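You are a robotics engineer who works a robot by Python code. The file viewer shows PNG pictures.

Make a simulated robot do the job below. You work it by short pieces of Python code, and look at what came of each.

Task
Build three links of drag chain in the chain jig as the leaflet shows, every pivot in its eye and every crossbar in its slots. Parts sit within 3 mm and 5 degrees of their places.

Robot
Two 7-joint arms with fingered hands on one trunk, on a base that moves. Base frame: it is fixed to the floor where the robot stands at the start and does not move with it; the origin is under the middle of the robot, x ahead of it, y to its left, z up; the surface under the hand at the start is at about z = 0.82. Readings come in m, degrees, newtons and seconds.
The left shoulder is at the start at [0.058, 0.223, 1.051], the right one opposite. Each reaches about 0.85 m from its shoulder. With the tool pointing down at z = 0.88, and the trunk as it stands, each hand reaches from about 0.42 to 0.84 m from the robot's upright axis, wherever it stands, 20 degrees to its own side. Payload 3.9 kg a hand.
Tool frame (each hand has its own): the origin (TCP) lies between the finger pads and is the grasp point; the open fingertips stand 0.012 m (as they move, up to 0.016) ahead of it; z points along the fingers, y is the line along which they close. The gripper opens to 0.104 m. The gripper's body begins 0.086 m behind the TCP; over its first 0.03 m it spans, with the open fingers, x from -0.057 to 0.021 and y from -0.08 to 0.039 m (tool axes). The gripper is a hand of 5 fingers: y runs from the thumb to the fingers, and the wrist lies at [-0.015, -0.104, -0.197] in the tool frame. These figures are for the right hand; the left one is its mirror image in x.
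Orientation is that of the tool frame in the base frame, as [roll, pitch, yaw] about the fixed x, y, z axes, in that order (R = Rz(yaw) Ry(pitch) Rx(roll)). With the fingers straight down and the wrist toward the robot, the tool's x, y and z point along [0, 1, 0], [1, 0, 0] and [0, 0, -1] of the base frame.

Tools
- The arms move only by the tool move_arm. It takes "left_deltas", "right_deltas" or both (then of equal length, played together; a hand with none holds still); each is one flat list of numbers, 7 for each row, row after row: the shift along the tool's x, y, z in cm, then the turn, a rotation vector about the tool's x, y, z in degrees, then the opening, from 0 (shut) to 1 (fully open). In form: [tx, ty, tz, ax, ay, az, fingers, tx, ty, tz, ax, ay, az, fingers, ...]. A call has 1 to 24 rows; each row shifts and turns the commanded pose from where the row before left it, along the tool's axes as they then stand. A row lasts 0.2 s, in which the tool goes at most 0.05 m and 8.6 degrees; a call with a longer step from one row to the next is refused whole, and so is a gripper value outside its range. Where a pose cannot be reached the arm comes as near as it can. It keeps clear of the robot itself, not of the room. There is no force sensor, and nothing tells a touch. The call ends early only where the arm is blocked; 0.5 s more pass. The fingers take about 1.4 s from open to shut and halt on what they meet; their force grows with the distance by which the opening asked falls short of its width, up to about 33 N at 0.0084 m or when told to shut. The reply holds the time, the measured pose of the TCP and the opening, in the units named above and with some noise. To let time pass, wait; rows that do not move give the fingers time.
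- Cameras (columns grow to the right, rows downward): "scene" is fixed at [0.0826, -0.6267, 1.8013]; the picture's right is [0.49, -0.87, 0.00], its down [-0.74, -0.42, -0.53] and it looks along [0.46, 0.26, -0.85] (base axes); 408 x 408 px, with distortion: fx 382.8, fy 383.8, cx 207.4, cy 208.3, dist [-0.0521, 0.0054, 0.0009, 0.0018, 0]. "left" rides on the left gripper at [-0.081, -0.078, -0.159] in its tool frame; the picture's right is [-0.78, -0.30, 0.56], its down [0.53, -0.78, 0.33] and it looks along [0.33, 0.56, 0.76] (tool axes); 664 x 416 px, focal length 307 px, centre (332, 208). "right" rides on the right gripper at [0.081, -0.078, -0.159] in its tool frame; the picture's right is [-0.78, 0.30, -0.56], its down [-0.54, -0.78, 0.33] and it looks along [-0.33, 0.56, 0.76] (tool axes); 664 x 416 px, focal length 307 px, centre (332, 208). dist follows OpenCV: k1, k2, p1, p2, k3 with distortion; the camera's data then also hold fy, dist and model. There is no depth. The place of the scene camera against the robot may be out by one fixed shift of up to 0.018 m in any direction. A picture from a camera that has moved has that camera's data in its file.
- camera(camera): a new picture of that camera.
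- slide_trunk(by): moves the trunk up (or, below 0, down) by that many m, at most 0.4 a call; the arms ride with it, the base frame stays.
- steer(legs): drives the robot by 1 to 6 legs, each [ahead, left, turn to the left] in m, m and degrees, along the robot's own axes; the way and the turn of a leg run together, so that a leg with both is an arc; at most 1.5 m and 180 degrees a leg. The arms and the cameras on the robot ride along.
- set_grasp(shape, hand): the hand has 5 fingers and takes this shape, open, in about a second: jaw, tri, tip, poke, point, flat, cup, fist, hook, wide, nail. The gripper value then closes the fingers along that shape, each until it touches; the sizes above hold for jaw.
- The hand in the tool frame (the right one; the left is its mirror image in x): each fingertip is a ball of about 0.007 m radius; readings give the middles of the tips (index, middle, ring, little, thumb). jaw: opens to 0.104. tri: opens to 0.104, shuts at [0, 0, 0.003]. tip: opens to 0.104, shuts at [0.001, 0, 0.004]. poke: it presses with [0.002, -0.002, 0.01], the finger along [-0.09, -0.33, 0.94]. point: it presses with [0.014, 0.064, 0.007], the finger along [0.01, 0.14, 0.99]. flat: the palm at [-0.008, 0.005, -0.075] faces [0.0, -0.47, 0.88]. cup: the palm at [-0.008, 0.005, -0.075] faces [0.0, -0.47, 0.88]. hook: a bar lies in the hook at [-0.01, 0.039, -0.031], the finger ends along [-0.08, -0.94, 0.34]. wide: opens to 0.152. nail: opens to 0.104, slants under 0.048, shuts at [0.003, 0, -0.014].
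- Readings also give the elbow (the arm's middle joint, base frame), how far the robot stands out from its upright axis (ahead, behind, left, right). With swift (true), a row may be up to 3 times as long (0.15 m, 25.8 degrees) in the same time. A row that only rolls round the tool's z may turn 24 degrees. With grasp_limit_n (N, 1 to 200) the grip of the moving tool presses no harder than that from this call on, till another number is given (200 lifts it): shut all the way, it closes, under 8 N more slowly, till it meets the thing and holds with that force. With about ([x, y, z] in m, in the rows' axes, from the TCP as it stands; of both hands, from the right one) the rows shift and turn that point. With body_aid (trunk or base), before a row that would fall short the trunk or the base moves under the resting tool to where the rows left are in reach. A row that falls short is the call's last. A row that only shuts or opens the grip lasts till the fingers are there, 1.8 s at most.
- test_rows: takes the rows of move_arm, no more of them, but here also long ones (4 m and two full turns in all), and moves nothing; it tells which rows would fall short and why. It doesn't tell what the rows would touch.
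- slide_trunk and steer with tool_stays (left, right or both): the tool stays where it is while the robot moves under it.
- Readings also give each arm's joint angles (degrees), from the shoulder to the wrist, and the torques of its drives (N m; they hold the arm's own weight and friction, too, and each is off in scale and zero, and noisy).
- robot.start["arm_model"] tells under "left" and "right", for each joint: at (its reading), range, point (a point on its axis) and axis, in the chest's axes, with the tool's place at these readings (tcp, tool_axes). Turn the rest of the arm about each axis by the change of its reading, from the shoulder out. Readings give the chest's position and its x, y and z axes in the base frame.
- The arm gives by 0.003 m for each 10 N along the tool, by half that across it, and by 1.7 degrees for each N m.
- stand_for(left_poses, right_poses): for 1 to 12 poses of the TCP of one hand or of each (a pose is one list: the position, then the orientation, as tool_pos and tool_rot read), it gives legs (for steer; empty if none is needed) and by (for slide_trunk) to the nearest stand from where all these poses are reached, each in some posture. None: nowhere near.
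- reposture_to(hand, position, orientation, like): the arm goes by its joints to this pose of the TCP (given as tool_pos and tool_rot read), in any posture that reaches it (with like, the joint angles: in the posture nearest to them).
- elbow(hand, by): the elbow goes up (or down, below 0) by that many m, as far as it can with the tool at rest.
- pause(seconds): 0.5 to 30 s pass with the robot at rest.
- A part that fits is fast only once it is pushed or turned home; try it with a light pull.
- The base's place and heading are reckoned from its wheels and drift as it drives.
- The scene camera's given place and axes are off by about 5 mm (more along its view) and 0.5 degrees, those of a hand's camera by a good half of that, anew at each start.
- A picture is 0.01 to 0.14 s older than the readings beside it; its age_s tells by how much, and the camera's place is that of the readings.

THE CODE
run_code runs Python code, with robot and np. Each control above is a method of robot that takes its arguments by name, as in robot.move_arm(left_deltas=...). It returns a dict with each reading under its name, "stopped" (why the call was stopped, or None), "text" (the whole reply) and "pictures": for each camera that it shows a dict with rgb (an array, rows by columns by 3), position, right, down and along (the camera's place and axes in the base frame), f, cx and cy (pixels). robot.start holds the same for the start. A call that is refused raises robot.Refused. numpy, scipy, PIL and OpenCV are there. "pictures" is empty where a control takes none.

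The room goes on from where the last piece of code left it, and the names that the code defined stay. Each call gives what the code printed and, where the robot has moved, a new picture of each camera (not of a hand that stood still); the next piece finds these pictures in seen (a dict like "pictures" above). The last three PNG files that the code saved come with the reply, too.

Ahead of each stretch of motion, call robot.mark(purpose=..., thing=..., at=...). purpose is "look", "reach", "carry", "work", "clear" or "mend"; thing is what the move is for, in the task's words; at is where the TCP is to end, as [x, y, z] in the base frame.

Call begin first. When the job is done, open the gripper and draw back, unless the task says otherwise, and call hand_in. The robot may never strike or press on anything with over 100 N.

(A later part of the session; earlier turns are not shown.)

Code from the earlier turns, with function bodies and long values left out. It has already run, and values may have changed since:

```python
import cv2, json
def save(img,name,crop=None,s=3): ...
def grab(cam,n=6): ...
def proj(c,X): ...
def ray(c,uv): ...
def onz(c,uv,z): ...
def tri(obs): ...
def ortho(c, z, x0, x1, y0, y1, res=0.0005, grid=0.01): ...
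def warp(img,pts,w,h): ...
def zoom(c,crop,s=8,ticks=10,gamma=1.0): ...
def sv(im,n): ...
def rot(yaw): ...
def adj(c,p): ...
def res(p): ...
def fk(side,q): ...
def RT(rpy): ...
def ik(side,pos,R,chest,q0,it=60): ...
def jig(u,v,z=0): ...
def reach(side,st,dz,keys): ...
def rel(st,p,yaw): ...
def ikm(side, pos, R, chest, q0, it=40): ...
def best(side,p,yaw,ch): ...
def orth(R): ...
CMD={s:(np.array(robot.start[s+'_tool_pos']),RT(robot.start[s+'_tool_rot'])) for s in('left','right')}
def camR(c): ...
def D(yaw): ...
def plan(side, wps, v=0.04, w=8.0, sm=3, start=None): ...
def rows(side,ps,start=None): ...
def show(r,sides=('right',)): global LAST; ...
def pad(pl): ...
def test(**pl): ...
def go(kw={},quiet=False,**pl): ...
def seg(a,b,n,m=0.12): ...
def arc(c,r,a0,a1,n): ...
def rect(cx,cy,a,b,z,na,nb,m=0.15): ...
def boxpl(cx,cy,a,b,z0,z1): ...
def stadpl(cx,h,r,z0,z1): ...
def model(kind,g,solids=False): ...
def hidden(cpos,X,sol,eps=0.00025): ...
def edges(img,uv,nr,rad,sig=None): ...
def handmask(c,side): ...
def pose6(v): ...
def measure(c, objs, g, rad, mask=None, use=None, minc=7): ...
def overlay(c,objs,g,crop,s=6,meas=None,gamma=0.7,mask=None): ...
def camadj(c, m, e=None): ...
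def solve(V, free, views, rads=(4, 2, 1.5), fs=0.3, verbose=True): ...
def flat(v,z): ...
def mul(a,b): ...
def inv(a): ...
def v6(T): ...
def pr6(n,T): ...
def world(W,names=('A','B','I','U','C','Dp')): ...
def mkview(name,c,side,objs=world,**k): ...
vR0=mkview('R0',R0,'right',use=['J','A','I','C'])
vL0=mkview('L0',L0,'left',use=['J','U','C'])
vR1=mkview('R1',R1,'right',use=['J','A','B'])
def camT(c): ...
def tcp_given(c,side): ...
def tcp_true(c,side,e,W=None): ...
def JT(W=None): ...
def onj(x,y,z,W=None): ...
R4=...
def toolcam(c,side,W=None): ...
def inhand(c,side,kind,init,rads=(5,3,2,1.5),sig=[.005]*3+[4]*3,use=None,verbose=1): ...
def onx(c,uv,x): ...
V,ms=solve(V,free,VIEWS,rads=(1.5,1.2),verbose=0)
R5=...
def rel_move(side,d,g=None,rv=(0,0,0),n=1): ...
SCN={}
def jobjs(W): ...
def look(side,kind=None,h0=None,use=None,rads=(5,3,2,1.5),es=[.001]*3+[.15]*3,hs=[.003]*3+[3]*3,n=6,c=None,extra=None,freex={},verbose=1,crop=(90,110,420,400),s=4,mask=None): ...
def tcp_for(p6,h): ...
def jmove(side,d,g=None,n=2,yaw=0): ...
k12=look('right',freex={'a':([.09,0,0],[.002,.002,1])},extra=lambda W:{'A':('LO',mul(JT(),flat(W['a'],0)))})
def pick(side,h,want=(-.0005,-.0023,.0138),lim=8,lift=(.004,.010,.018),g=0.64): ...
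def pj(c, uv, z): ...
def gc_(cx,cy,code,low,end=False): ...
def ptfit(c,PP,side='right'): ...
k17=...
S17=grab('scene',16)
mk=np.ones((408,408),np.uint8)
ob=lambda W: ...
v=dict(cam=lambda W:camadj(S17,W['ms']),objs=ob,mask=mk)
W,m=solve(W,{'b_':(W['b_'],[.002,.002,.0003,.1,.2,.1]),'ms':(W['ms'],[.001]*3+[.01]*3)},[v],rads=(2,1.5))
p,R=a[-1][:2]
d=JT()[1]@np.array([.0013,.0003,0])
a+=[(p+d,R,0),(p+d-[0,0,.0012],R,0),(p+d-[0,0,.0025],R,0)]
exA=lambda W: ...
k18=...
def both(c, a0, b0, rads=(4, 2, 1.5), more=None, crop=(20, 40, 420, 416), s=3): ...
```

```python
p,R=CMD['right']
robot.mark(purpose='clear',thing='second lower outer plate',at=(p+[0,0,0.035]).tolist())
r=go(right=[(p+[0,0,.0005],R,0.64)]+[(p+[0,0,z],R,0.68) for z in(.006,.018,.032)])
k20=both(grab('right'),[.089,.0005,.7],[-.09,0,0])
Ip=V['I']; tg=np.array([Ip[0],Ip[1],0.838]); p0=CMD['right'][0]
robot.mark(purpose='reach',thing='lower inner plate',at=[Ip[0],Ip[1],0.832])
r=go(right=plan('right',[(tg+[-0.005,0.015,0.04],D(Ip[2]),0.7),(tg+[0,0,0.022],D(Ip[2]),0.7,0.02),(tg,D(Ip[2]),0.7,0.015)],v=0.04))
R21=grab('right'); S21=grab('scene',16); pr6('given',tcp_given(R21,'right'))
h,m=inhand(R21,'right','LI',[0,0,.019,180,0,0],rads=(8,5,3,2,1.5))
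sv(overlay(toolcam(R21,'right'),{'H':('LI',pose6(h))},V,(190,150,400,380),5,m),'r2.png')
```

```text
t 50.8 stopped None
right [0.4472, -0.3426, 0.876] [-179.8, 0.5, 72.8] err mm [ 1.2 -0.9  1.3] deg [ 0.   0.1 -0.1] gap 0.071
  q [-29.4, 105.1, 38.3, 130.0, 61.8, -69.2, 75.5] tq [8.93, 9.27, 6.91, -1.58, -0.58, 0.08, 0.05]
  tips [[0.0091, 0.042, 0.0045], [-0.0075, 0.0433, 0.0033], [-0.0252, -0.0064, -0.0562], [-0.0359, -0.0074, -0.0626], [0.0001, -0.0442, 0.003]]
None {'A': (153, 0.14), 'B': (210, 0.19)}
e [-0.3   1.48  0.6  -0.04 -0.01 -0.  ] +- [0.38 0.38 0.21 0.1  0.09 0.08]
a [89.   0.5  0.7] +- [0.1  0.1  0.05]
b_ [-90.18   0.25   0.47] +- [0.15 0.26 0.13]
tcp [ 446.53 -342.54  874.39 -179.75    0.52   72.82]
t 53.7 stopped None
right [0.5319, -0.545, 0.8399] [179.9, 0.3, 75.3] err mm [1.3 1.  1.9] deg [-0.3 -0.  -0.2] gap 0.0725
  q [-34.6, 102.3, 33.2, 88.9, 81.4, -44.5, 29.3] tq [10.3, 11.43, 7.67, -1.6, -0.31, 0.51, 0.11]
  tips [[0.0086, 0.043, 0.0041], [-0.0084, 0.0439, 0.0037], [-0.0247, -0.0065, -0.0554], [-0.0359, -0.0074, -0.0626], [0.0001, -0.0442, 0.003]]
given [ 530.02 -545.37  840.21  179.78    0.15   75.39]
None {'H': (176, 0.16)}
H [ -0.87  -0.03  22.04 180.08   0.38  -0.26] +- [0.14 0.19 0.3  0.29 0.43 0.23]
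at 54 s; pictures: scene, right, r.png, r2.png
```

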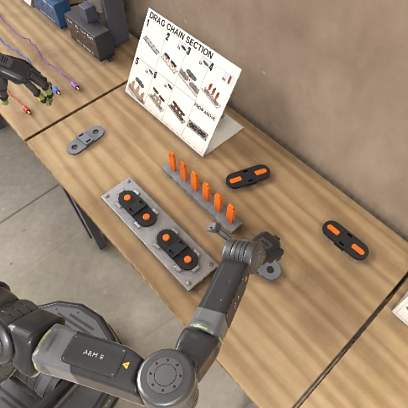

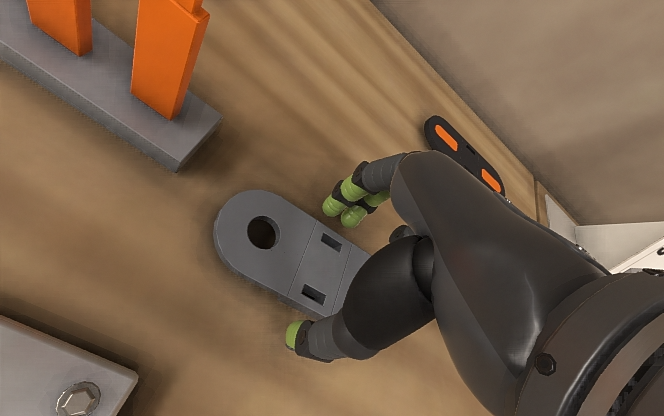

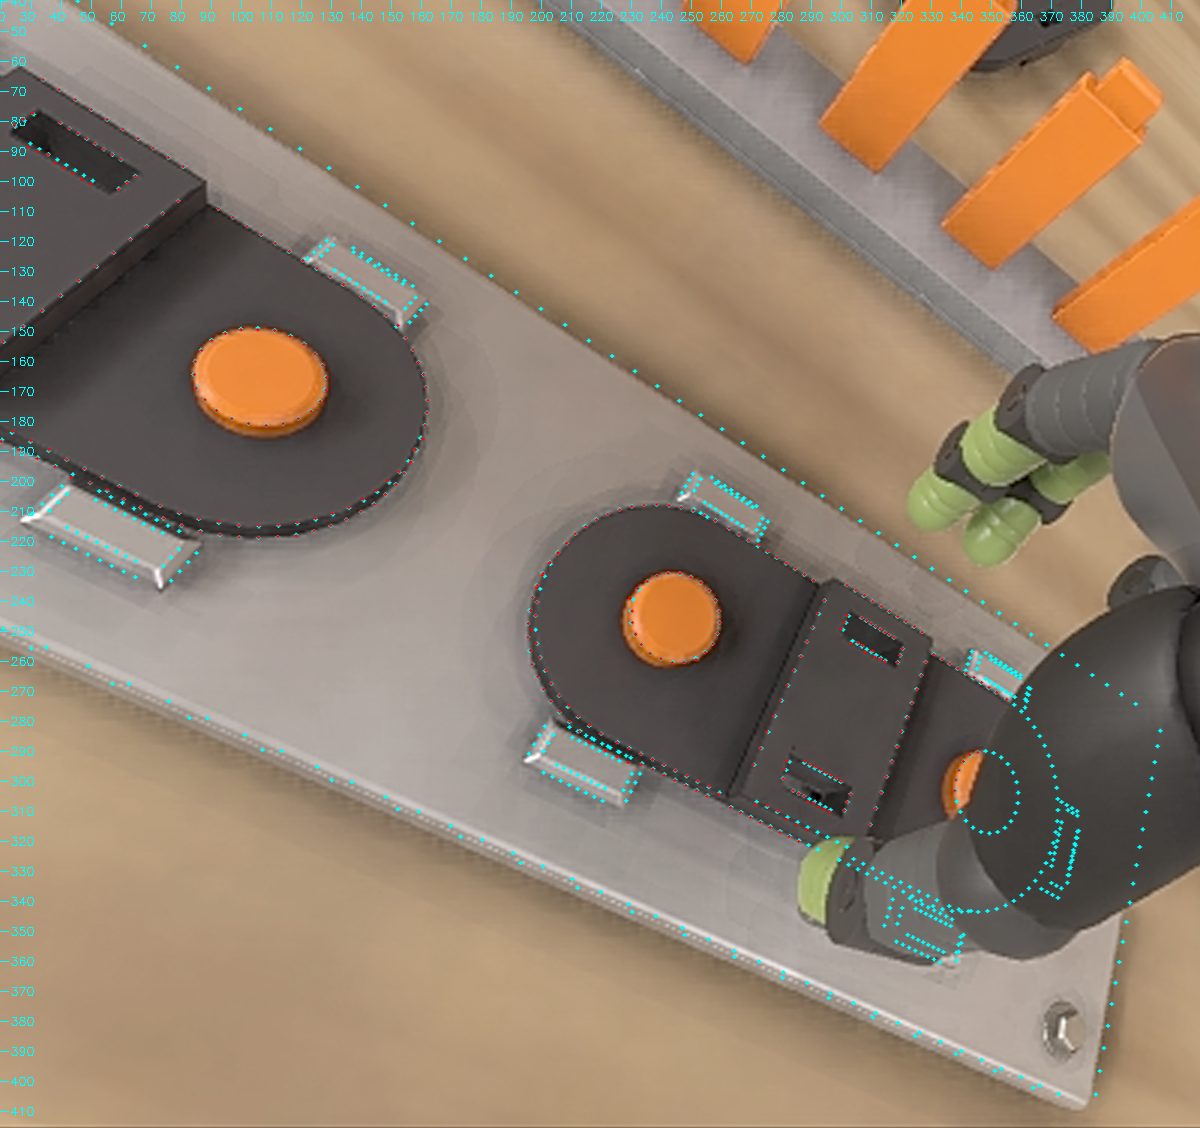

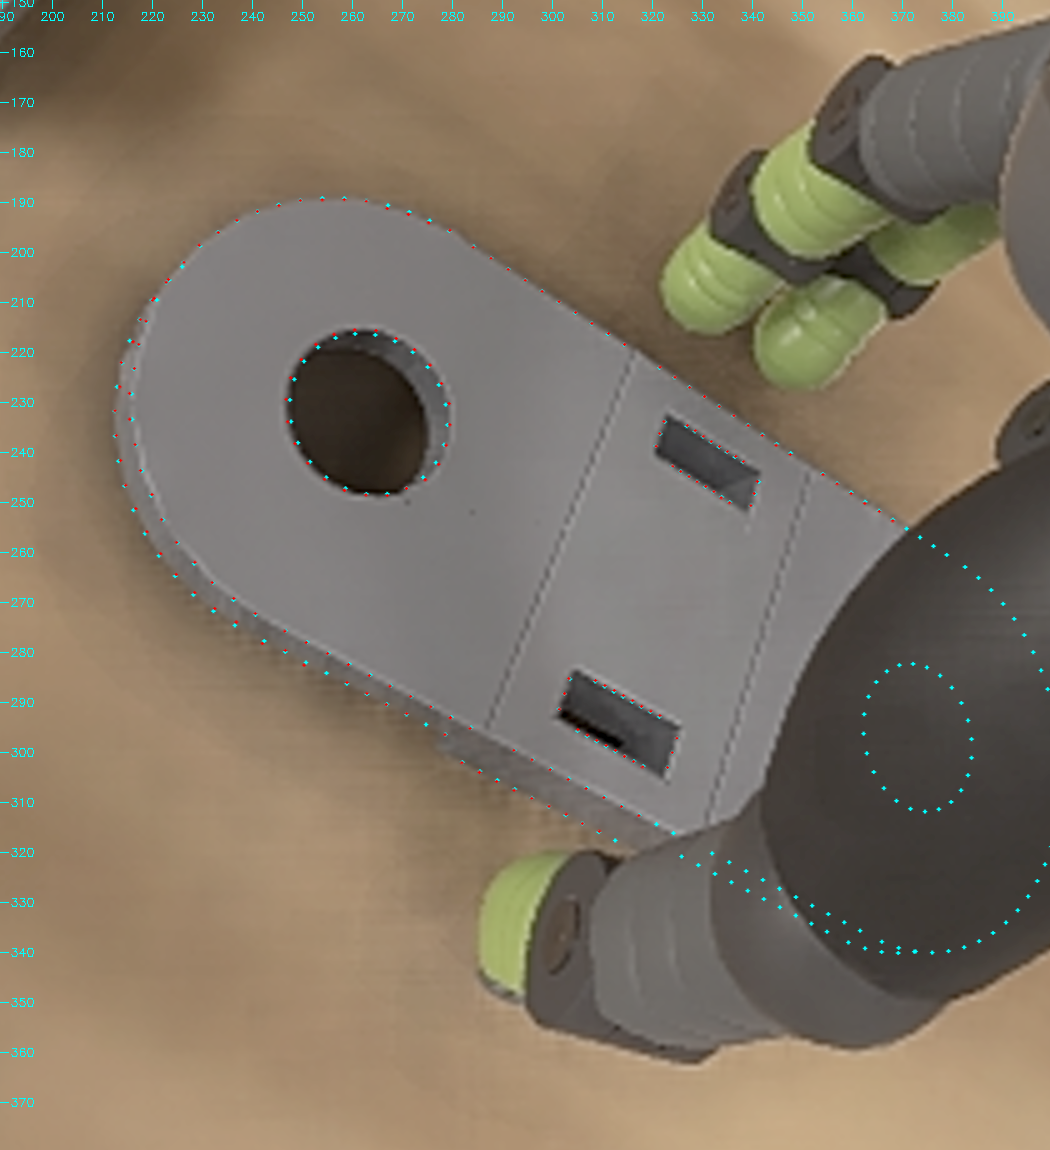

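```python
W=dict(V); W['a']=np.array([.089,.0005,.7]); W['b_']=np.array([-.09,0,.4])
exAB=lambda W:{'A':('LO',mul(JT(),flat(W['a'],0))),'B':('LO',mul(JT(),flat(W['b_'],0)))}
mk=np.zeros((408,408),np.uint8)
W,m=solve(W,{'a':(W['a'],[.003,.003,2]),'b_':(W['b_'],[.003,.003,2])},[dict(cam=lambda W:camadj(S21,W['mscene']),objs=lambda W:{**exAB(W),'J':('J',JT())},use=['A','B'])],rads=(2,1.5))
CMD['right']=tcp_given(R21,'right')
r=pick('right',h)
R22=grab('right'); h,m=inhand(R22,'right','LI',[-.0005,-.0023,.014,180,0,0])
if h[2]<0.0150 and r['right_finger_gap']>0.045:
    p,R=CMD['right']; robot.mark(purpose='carry',thing='lower inner plate',at=onj(0,0,.014).tolist())
    r=go(right=[(p+[0,0,dz],R,0) for dz in(.001,.001,.005,.012,.022)])
    R23=grab('right'); h,m=inhand(R23,'right','LI',h)
    sv(overlay(toolcam(R23,'right'),{'H':('LI',pose6(h))},V,(190,150,400,380),5,m),'r.png')
```

```text
None {'A': (291, 0.16), 'B': (296, 0.2)}
a [89.34 -0.54  0.75] +- [0.24 0.16 0.28]
b_ [-90.34  -1.02   0.29] +- [0.2  0.16 0.27]
t 56.2 stopped None
right [0.532, -0.5458, 0.8326] [179.9, 0.2, 75.8] err mm [-0.1  0.5  0.6] deg [-0.   0.1  0.2] gap 0.051
  q [-35.9, 102.8, 32.8, 88.1, 82.3, -42.7, 28.4] tq [10.09, 11.24, 7.56, -1.83, -0.23, 0.62, 0.11]
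  tips [[0.0092, 0.0319, 0.0042], [-0.0093, 0.0318, 0.0044], [-0.0247, -0.0071, -0.061], [-0.0359, -0.0081, -0.066], [-0.0011, -0.034, 0.0033]]
None {'H': (155, 0.18)}
H [ -0.3   -0.69  14.48 179.91   0.27   0.24] +- [0.13 0.2  0.3  0.3  0.4  0.23]
t 57.8 stopped None
right [0.5317, -0.545, 0.8542] [179.8, 0.1, 75.8] err mm [-0.4  1.3  0.2] deg [0.1 0.  0.2] gap 0.0504
  q [-32.9, 102.5, 33.6, 88.3, 83.3, -46.3, 27.1] tq [10.19, 12.15, 7.92, -1.8, -0.24, 0.67, 0.1]
  tips [[0.0092, 0.0319, 0.0042], [-0.008, 0.0322, 0.0041], [-0.0248, -0.0054, -0.0648], [-0.0366, -0.006, -0.0707], [-0.0011, -0.034, 0.0033]]
None {'H': (156, 0.22)}
H [ -0.25  -0.78  14.86 179.89   0.31  -0.23] +- [0.15 0.21 0.31 0.33 0.44 0.24]
at 58 s; pictures: scene, right, r.png
```

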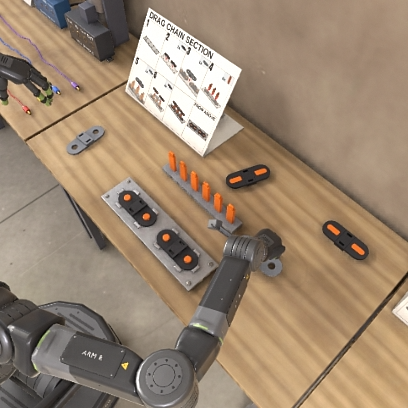

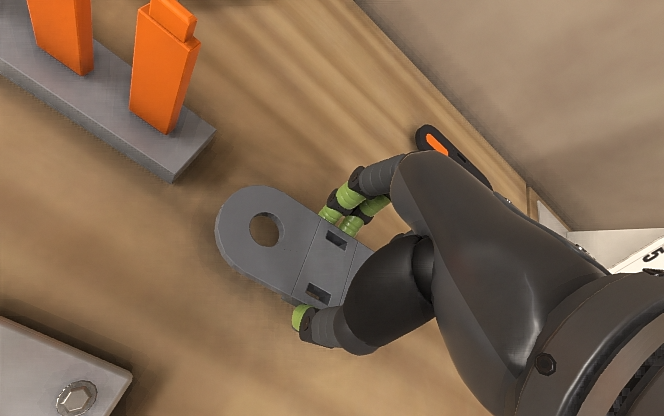

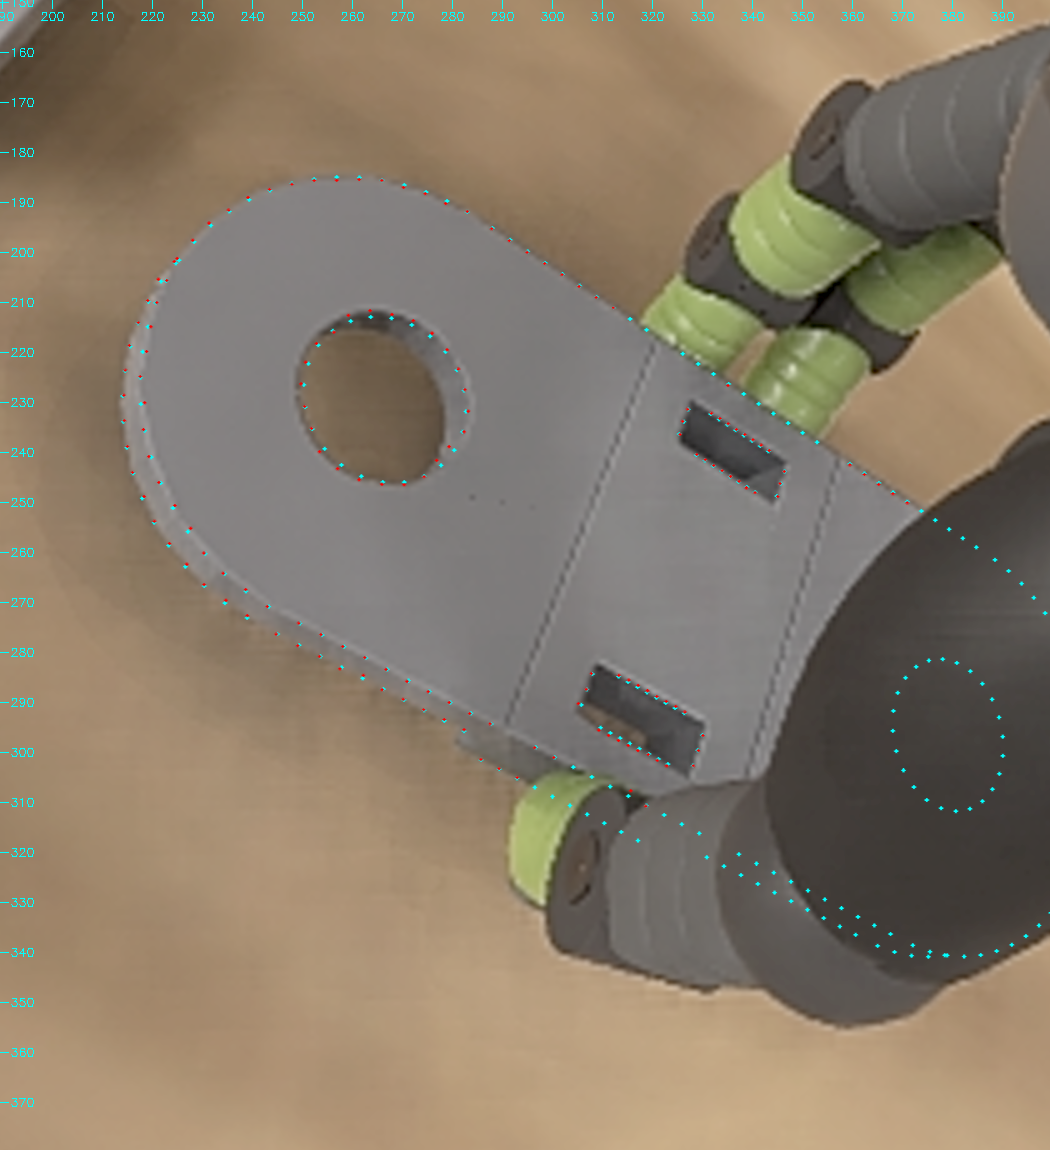

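```python
SCN['A']=('LO',np.array([.0891,.0003,0,0,0,.7])); SCN['B']=('LO',np.array([-.0903,0.0,0,0,0,.4]))
p0=CMD['right'][0]
t_,R_=tcp_for([-0.0005,0,0.013,0,0,0],np.r_[h[:3],180,0.2,h[5]])
pr=plan('right',[(np.r_[p0[:2]+[-.012,.008],0.874],D(75),0,0.012),(np.r_[t_[:2]+[0.001,-.006],0.872],R_,0),(t_,R_,0,0.008)],v=0.025,w=5.5)
t=test(right=pr)
if 'every row' in t['text']:
    r=go(right=pr)
    k24=look('right','LI',h,use=['A','B','H'],crop=(90,110,450,416),s=4,es=[.0015]*3+[.12]*3)
```

```text
18 rows: every row is in reach
right fingertips at the last pose, as now bent (base frame): [[0.505, -0.257, 0.853], [0.5, -0.273, 0.853], [0.46, -0.278, 0.922], [0.455, -0.289, 0.928], [0.44, -0.246, 0.854]]
t 62.6 stopped None
right [0.4717, -0.2562, 0.8578] [-179.9, -0.1, 72.7] err mm [ 0.  -0.3  1.3] deg [0.3 0.  0.3] gap 0.0506
  q [-38.8, 126.3, 42.2, 129.0, 60.7, -65.6, 97.6] tq [11.4, 5.29, 6.28, -2.35, -0.7, -0.12, 0.07]
  tips [[0.0092, 0.0319, 0.0042], [-0.0088, 0.0316, 0.0041], [-0.025, -0.004, -0.0647], [-0.0366, -0.006, -0.0707], [-0.0011, -0.034, 0.0033]]
None {'A': (225, 0.25), 'B': (71, 0.32), 'H': (152, 0.29)}
e [-0.23  1.01  1.19  0.06 -0.1   0.06] +- [0.29 0.3  0.14 0.08 0.08 0.04]
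H [ -0.62  -1.13  14.38 180.3   -0.46  -0.01] +- [0.14 0.22 0.32 0.35 0.44 0.23]
tcp [ 471.15 -256.59  855.7  -179.79   -0.17   72.63]
held in jig [-1.6   0.73 12.68  0.51  0.29  0.05]
at 63 s; pictures: scene, right, r.png
```

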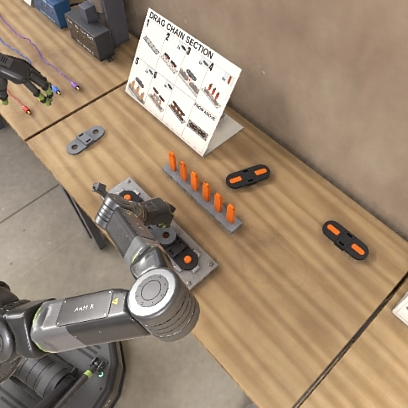

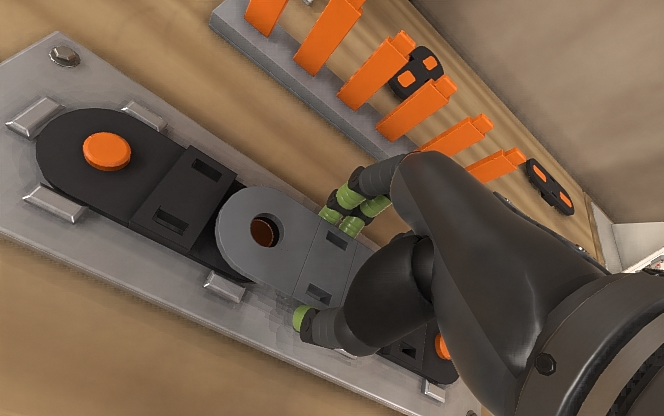

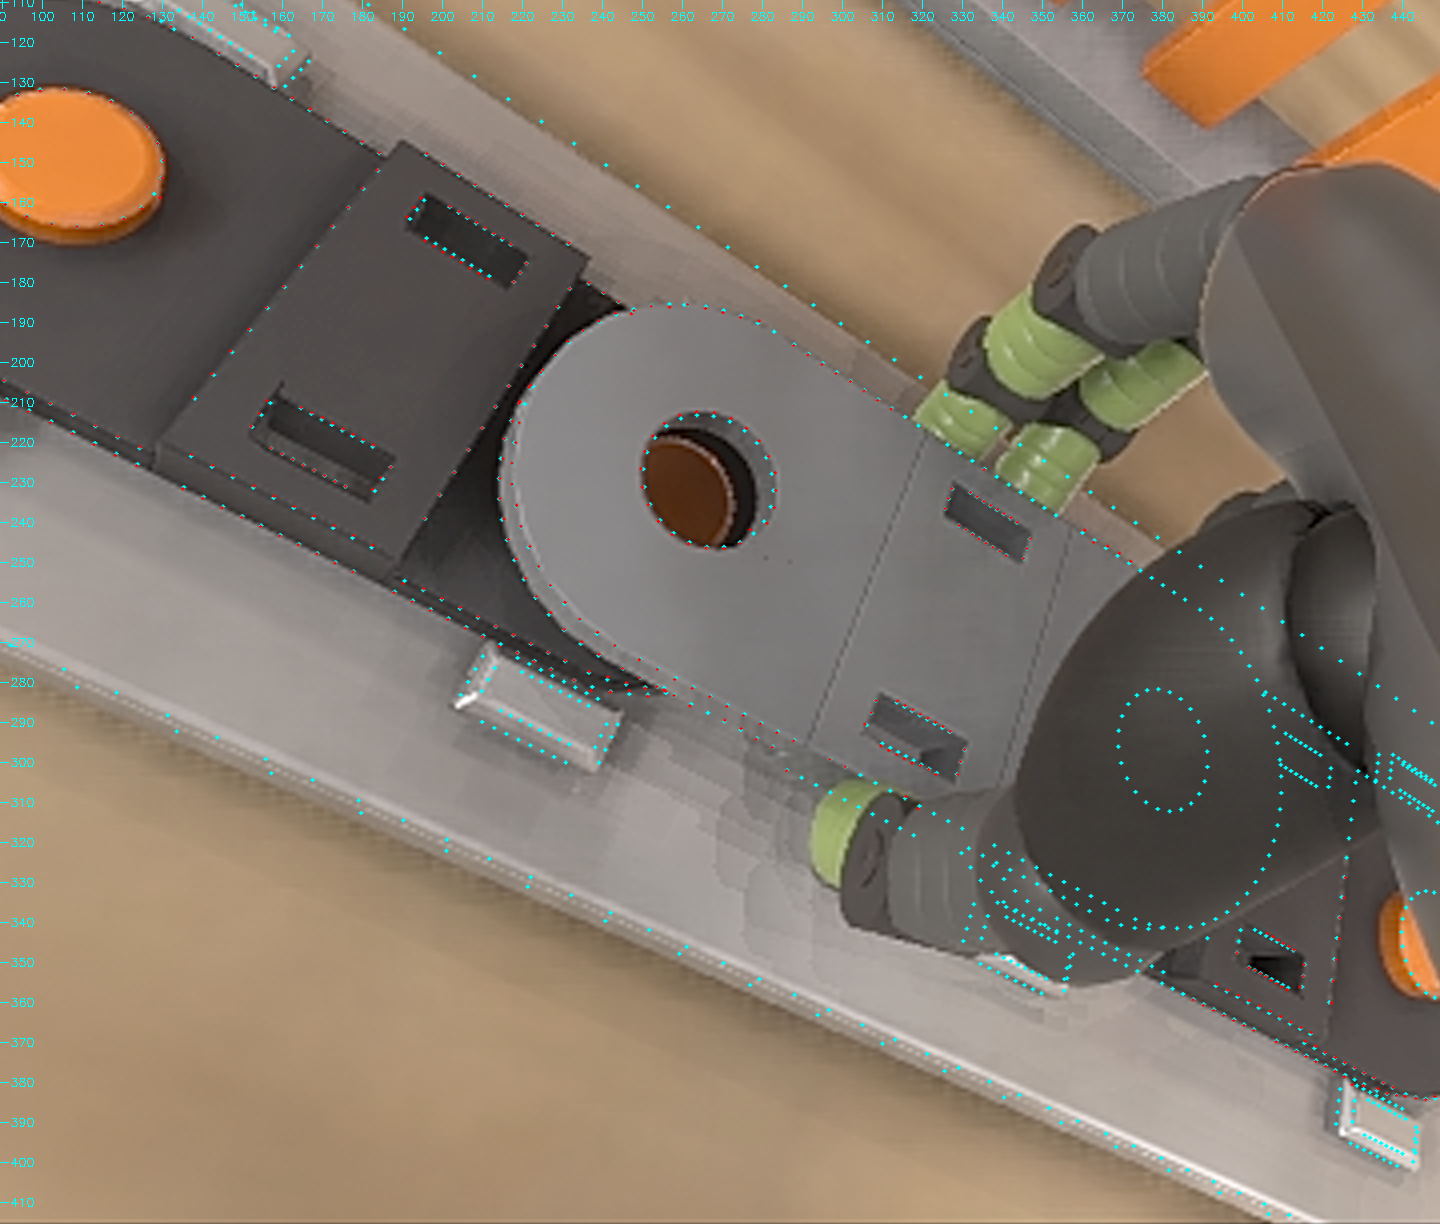

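```python
V['er']=.0103
r=go(right=jmove('right',[0.0010,-0.0007,-0.0048],n=2,yaw=-0.4))
k25=look('right','LI',k24['H'],use=['A','B','H'],crop=(190,160,370,330),s=7,es=[.0015]*3+[.12]*3)
def ring(k,crop,s,circles,name):
    im,f=zoom(k['c'],crop,s,gamma=0.7)
    for T_,cen,rad,col in circles:
        X=arc(cen,rad,0,360,40)[0]@T_[1].T+T_[0]
        for p in f(proj(k['cam'],X)): cv2.circle(im,(int(p[0]*16),int(p[1]*16)),24,col,-1,cv2.LINE_AA,4)
    sv(im,name)
def eyeview(k):
    ring(k,(235,200,300,262),14,[(k['objs']['A'][1],(-.045,0,V['pz']),V['pr'],(0,255,255)),(k['objs']['H'][1],(.045,0,V['tb']-V['tw']),V['er'],(0,255,0)),(k['objs']['H'][1],(.045,0,V['tb']),V['er'],(255,255,0))],'e.png')
eyeview(k25)
```

```text
t 63.4 stopped None
right [0.4727, -0.2551, 0.8505] [-179.8, -0.1, 72.1] err mm [ 0.6  0.7 -0.4] deg [-0.1  0.  -0.1] gap 0.0502
  q [-39.9, 127.2, 42.2, 128.6, 60.1, -65.5, 98.9] tq [11.61, 5.63, 6.23, -2.37, -0.76, -0.1, 0.14]
  tips [[0.0092, 0.0319, 0.0042], [-0.0088, 0.0316, 0.0041], [-0.025, -0.004, -0.0647], [-0.0366, -0.006, -0.0707], [0.0009, -0.0345, 0.0031]]
None {'A': (222, 0.29), 'B': (75, 0.29), 'H': (156, 0.18)}
e [-1.6   0.71  1.76  0.05 -0.13  0.11] +- [0.29 0.29 0.13 0.08 0.08 0.04]
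H [ -0.07  -1.03  14.52 180.29  -0.17   0.87] +- [0.13 0.21 0.3  0.32 0.4  0.22]
tcp [ 472.96 -254.91  850.41 -179.69   -0.21   72.12]
held in jig [ 1.11 -0.58  7.26  0.6  -0.04 -1.34]
at 63 s; pictures: scene, right, r.png, e.png
```

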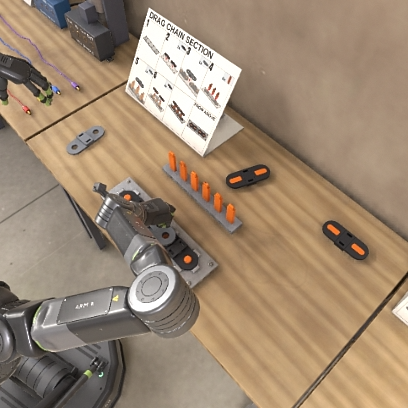

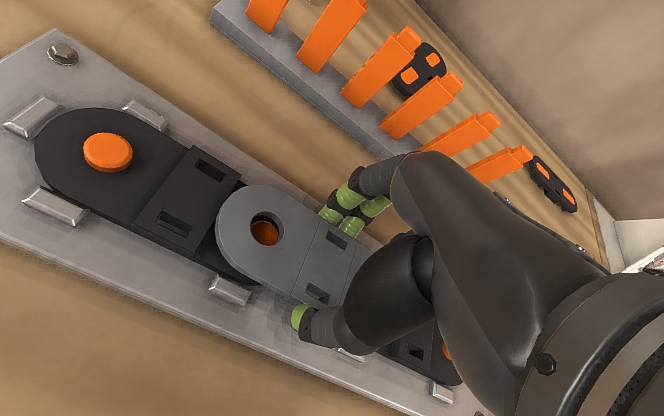

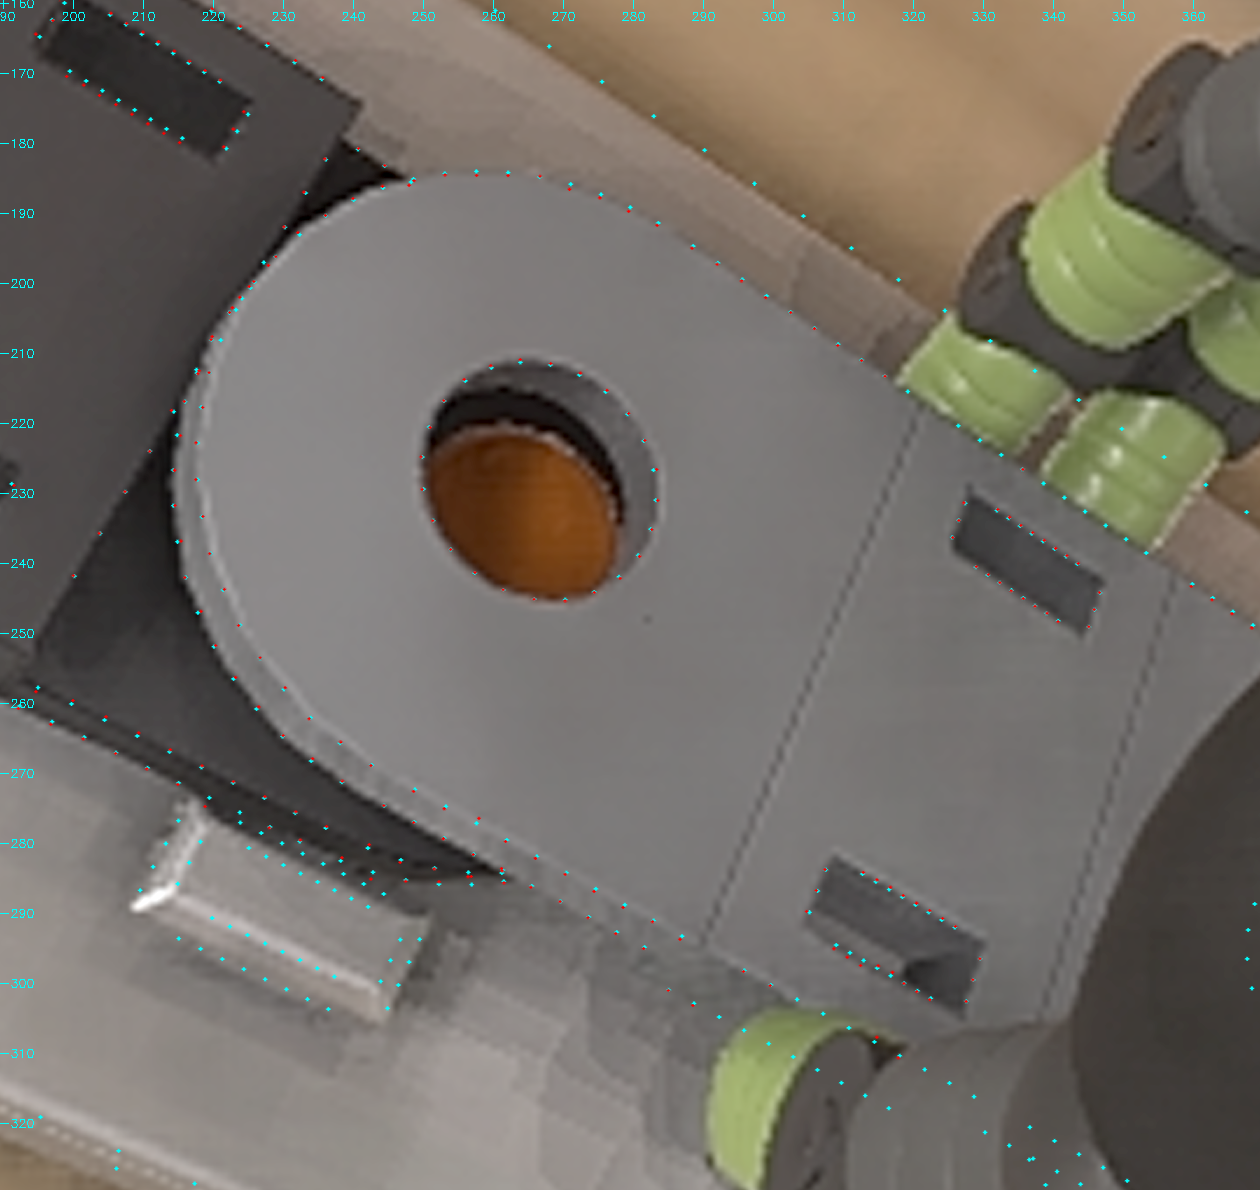

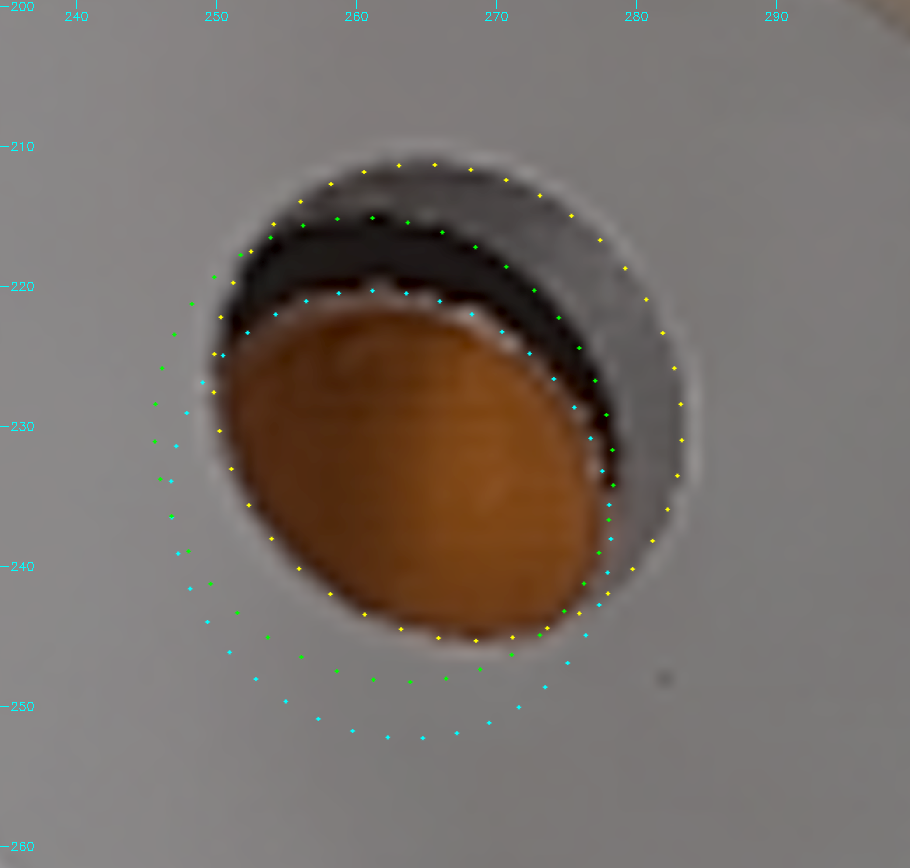

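```python
r=go(right=jmove('right',[-0.0016,0.0005,0.0],n=2,yaw=0.9))
k26=look('right','LI',k25['H'],use=['A','B','H'],crop=(190,160,370,330),s=7,es=[.0015]*3+[.12]*3); eyeview(k26)
```

```text
t 64.0 stopped None
right [0.4721, -0.2563, 0.8518] [-179.9, 0.0, 72.7] err mm [ 0.1 -0.   1.4] deg [-0.3 -0.1 -0.3] gap 0.0505
  q [-39.6, 126.6, 41.9, 128.9, 59.8, -65.3, 98.1] tq [11.62, 4.99, 6.33, -2.45, -0.61, -0.05, 0.05]
  tips [[0.0092, 0.0319, 0.0042], [-0.0088, 0.0316, 0.0041], [-0.025, -0.004, -0.0647], [-0.0366, -0.006, -0.0707], [-0.0001, -0.035, 0.0031]]
None {'A': (223, 0.26), 'B': (75, 0.21), 'H': (154, 0.22)}
e [-0.96  1.12  0.66  0.01 -0.15  0.12] +- [0.28 0.29 0.13 0.08 0.08 0.04]
H [ -0.17  -1.19  14.46 180.26  -0.04   0.55] +- [0.13 0.22 0.31 0.34 0.4  0.22]
tcp [ 471.76 -256.43  850.58 -179.89   -0.05   72.81]
held in jig [-0.86  0.22  7.48  0.37 -0.01 -0.33]
at 64 s; pictures: scene, r.png, e.png
```

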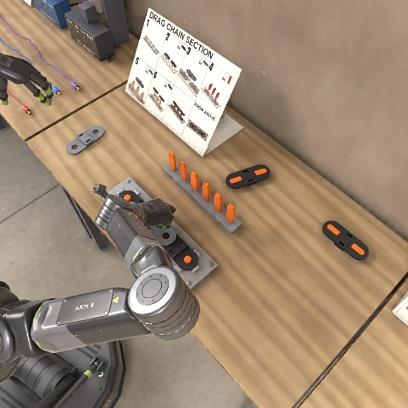

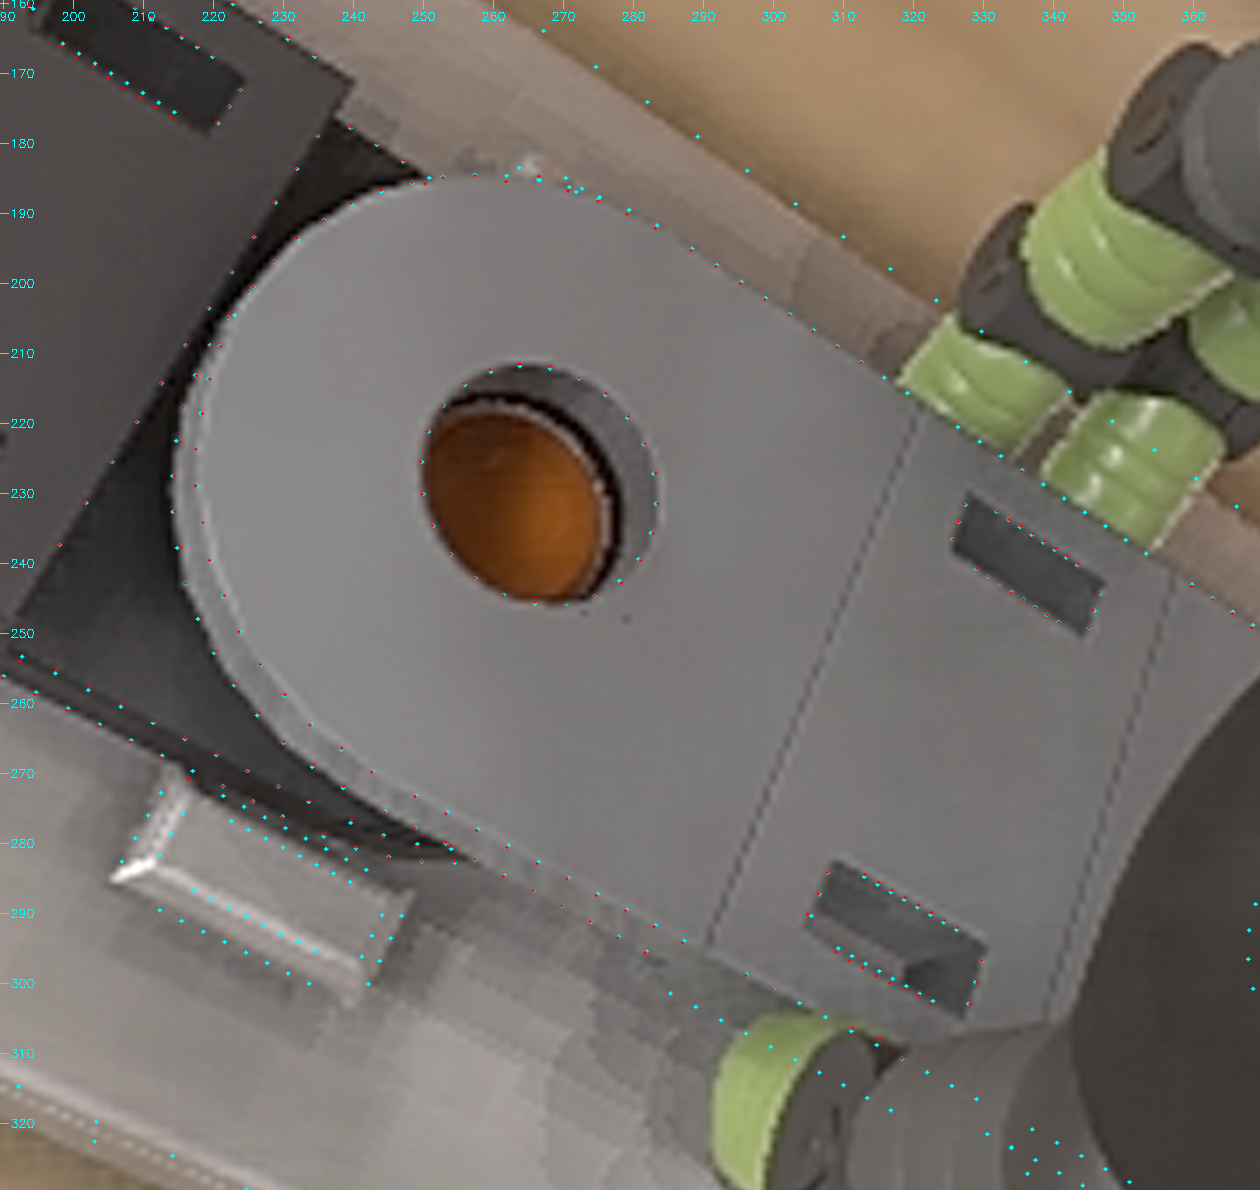

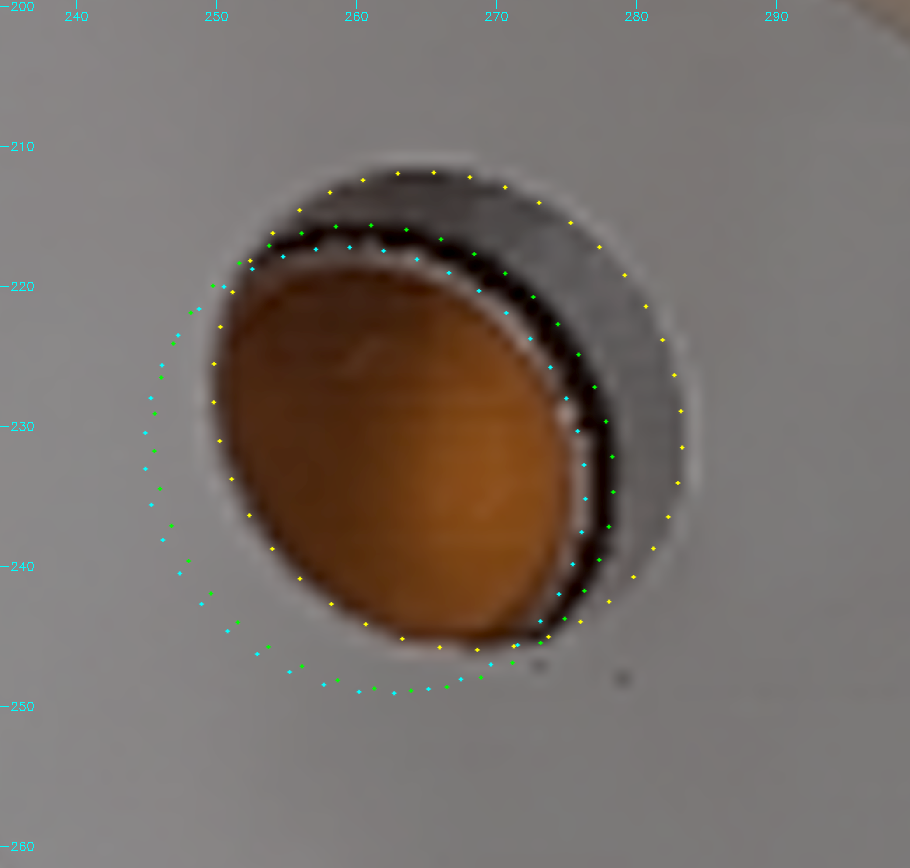

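```python
robot.mark(purpose='work',thing='lower inner plate',at=onj(0,0,.014).tolist())
r=go(right=jmove('right',[0.0,0.0,-0.0085],n=5))
k27=look('right','LI',k26['H'],use=['A','B','H'],crop=(190,160,370,330),s=7,es=[.0015]*3+[.12]*3); eyeview(k27)
```

```text
t 65.3 stopped None
right [0.4728, -0.2566, 0.8433] [-179.9, 0.0, 72.7] err mm [ 1.  -0.2  1.2] deg [-0.   0.  -0.1] gap 0.0505
  q [-40.7, 126.7, 41.5, 128.8, 58.3, -64.8, 99.0] tq [10.91, 4.54, 5.57, -1.86, -0.63, -0.4, 0.06]
  tips [[0.0092, 0.0319, 0.0042], [-0.0088, 0.0316, 0.0041], [-0.025, -0.004, -0.0647], [-0.0366, -0.006, -0.0707], [-0.0001, -0.035, 0.0031]]
None {'A': (220, 0.26), 'B': (72, 0.22), 'H': (155, 0.15)}
e [ 0.05  1.81  1.26  0.   -0.1   0.  ] +- [0.28 0.28 0.13 0.08 0.08 0.04]
H [ -0.02  -1.13  14.42 179.93  -0.08   0.47] +- [0.12 0.2  0.3  0.31 0.38 0.21]
tcp [ 472.14 -256.6   843.09 -179.82   -0.1    72.77]
held in jig [-0.75 -0.24  0.03  0.11 -0.02 -0.29]
at 65 s; pictures: scene, right, r.png, e.png
```

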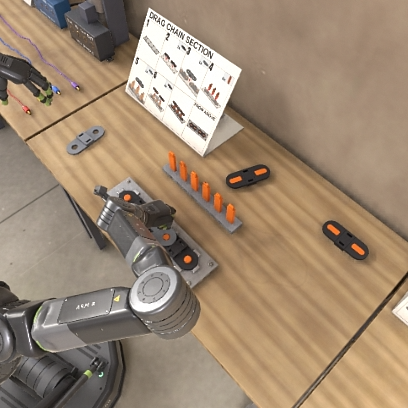

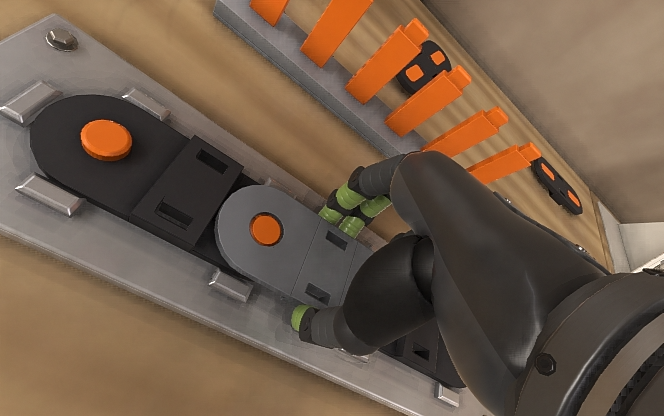

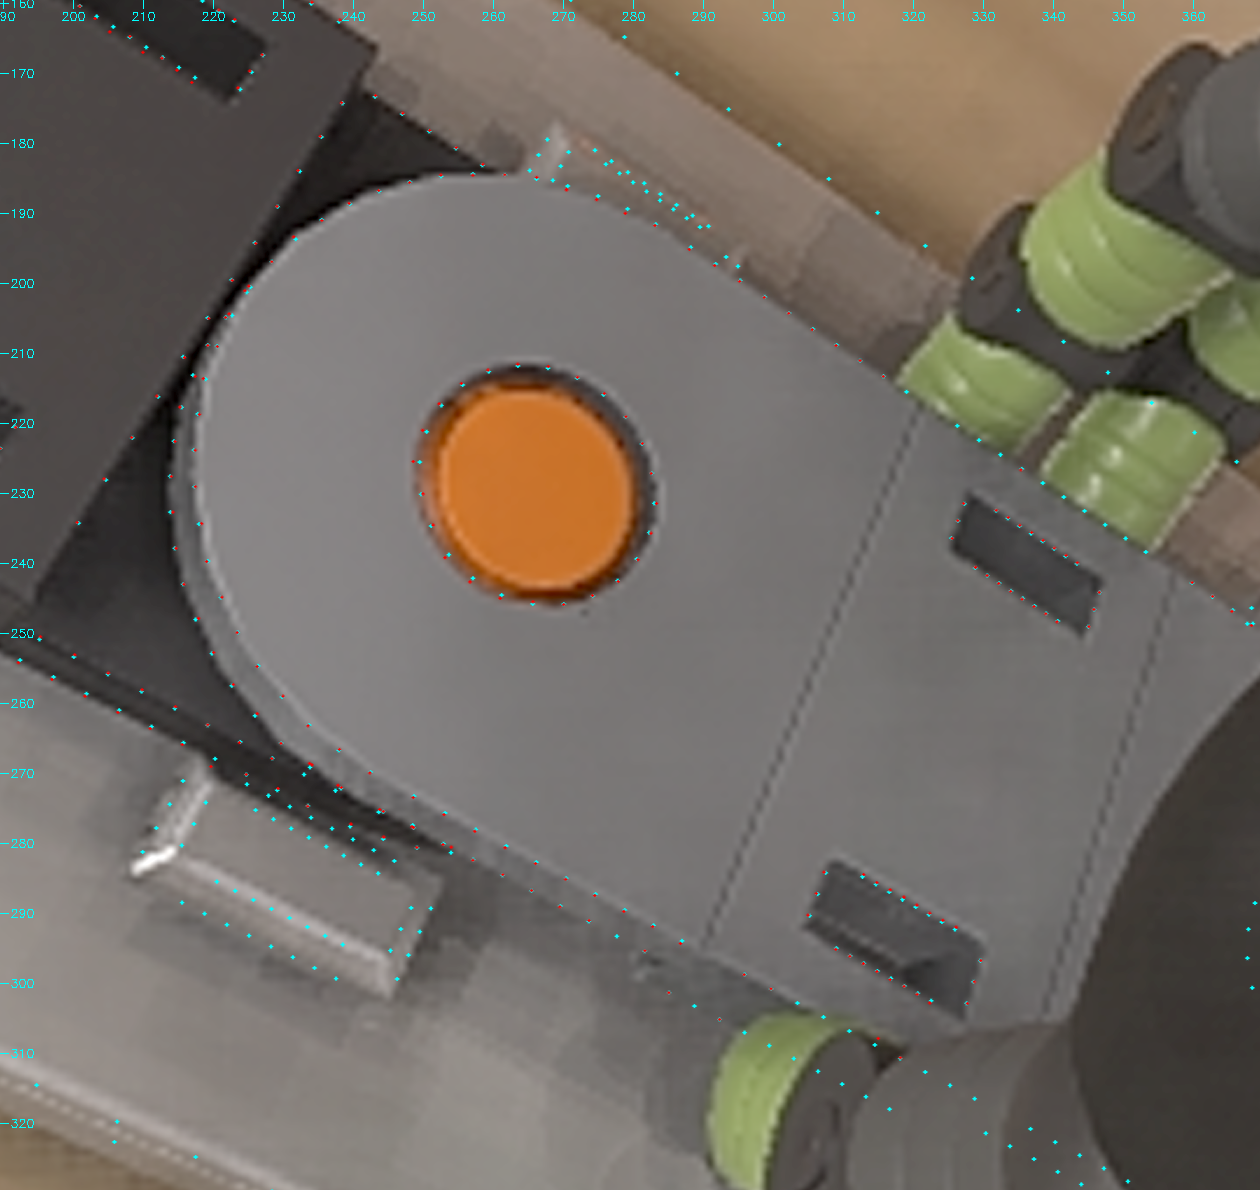

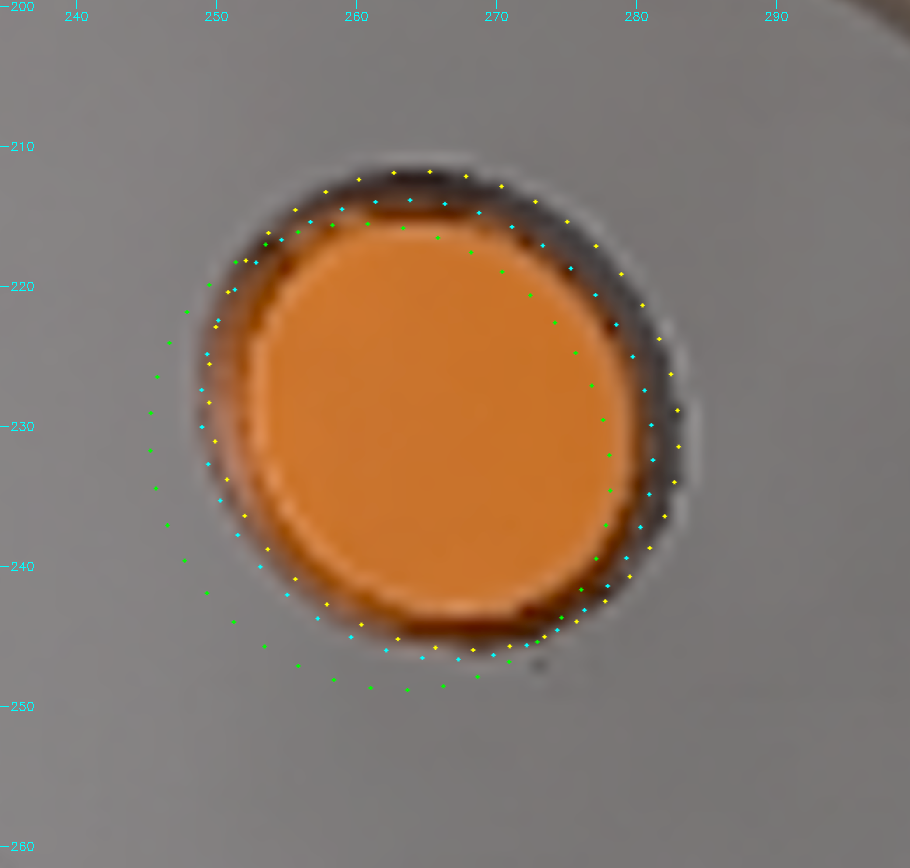

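```python
SCN['I']=('LI',np.array([-.0007,-.0002,0,0,0,-.3]))
c=toolcam(R4,'right')
sv(zoom(R4,(295,140,445,320),7,gamma=0.6)[0],'f.png')
for n,uv,xs in [('index DIP',(318.7,232),(.014,.016,.018)),('index PIP',(343.5,206),(.014,.016,.018)),('thumb IP',(321.7,266),(.007,.009,.011))]:
    print(n,[np.round(1000*onx(c,uv,x),1) for x in xs])
# rack and crossbars
cams={'k27':k27['cam'],'k20':k20['cam'],'k12':k12['cam'],'R0':vR0['cam'](V),'R1':vR1['cam'](V),'L0':vL0['cam'](V),'R21':camadj(R21,V['mright']),'R5':camadj(R5,V['mright'])}
V.update(K=np.array([.6345,-.3065,72.6]),kt=.013,xh=.068,xth=.012,xa=.012,xb=.005,xta=.008,xtb=.003,ka=.155,kb=.022)
for i in range(6): V['X%d'%(i+1)]=np.array([.125-.05*i,0,0,0,0,0.])
def rack(W,names=(1,2,3,4,5,6)):
    K=flat(W['K'],W['zt']+W['kt']); o={'K':('K',K)}
    for i in names: o['X%d'%i]=('X',mul(K,pose6(W['X%d'%i])))
    return o
sv(overlay(cams['k27'],rack(V),V,(200,0,560,200),4),'r.png')
sv(overlay(cams['R5'],rack(V),V,(380,0,560,200),5),'r2.png')
```

```text
index DIP [array([14. , 15.6, -0.1]), array([16. , 12.8, -4.8]), array([18. , 10. , -9.6])]
index PIP [array([ 14. ,  27.6, -21.8]), array([ 16. ,  24.4, -25.8]), array([ 18. ,  21.2, -29.9])]
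thumb IP [array([ 7. , -6.7, -6.4]), array([  9. ,  -8.7, -10.5]), array([ 11. , -10.7, -14.6])]
at 65 s; pictures: f.png, r.png, r2.png
```

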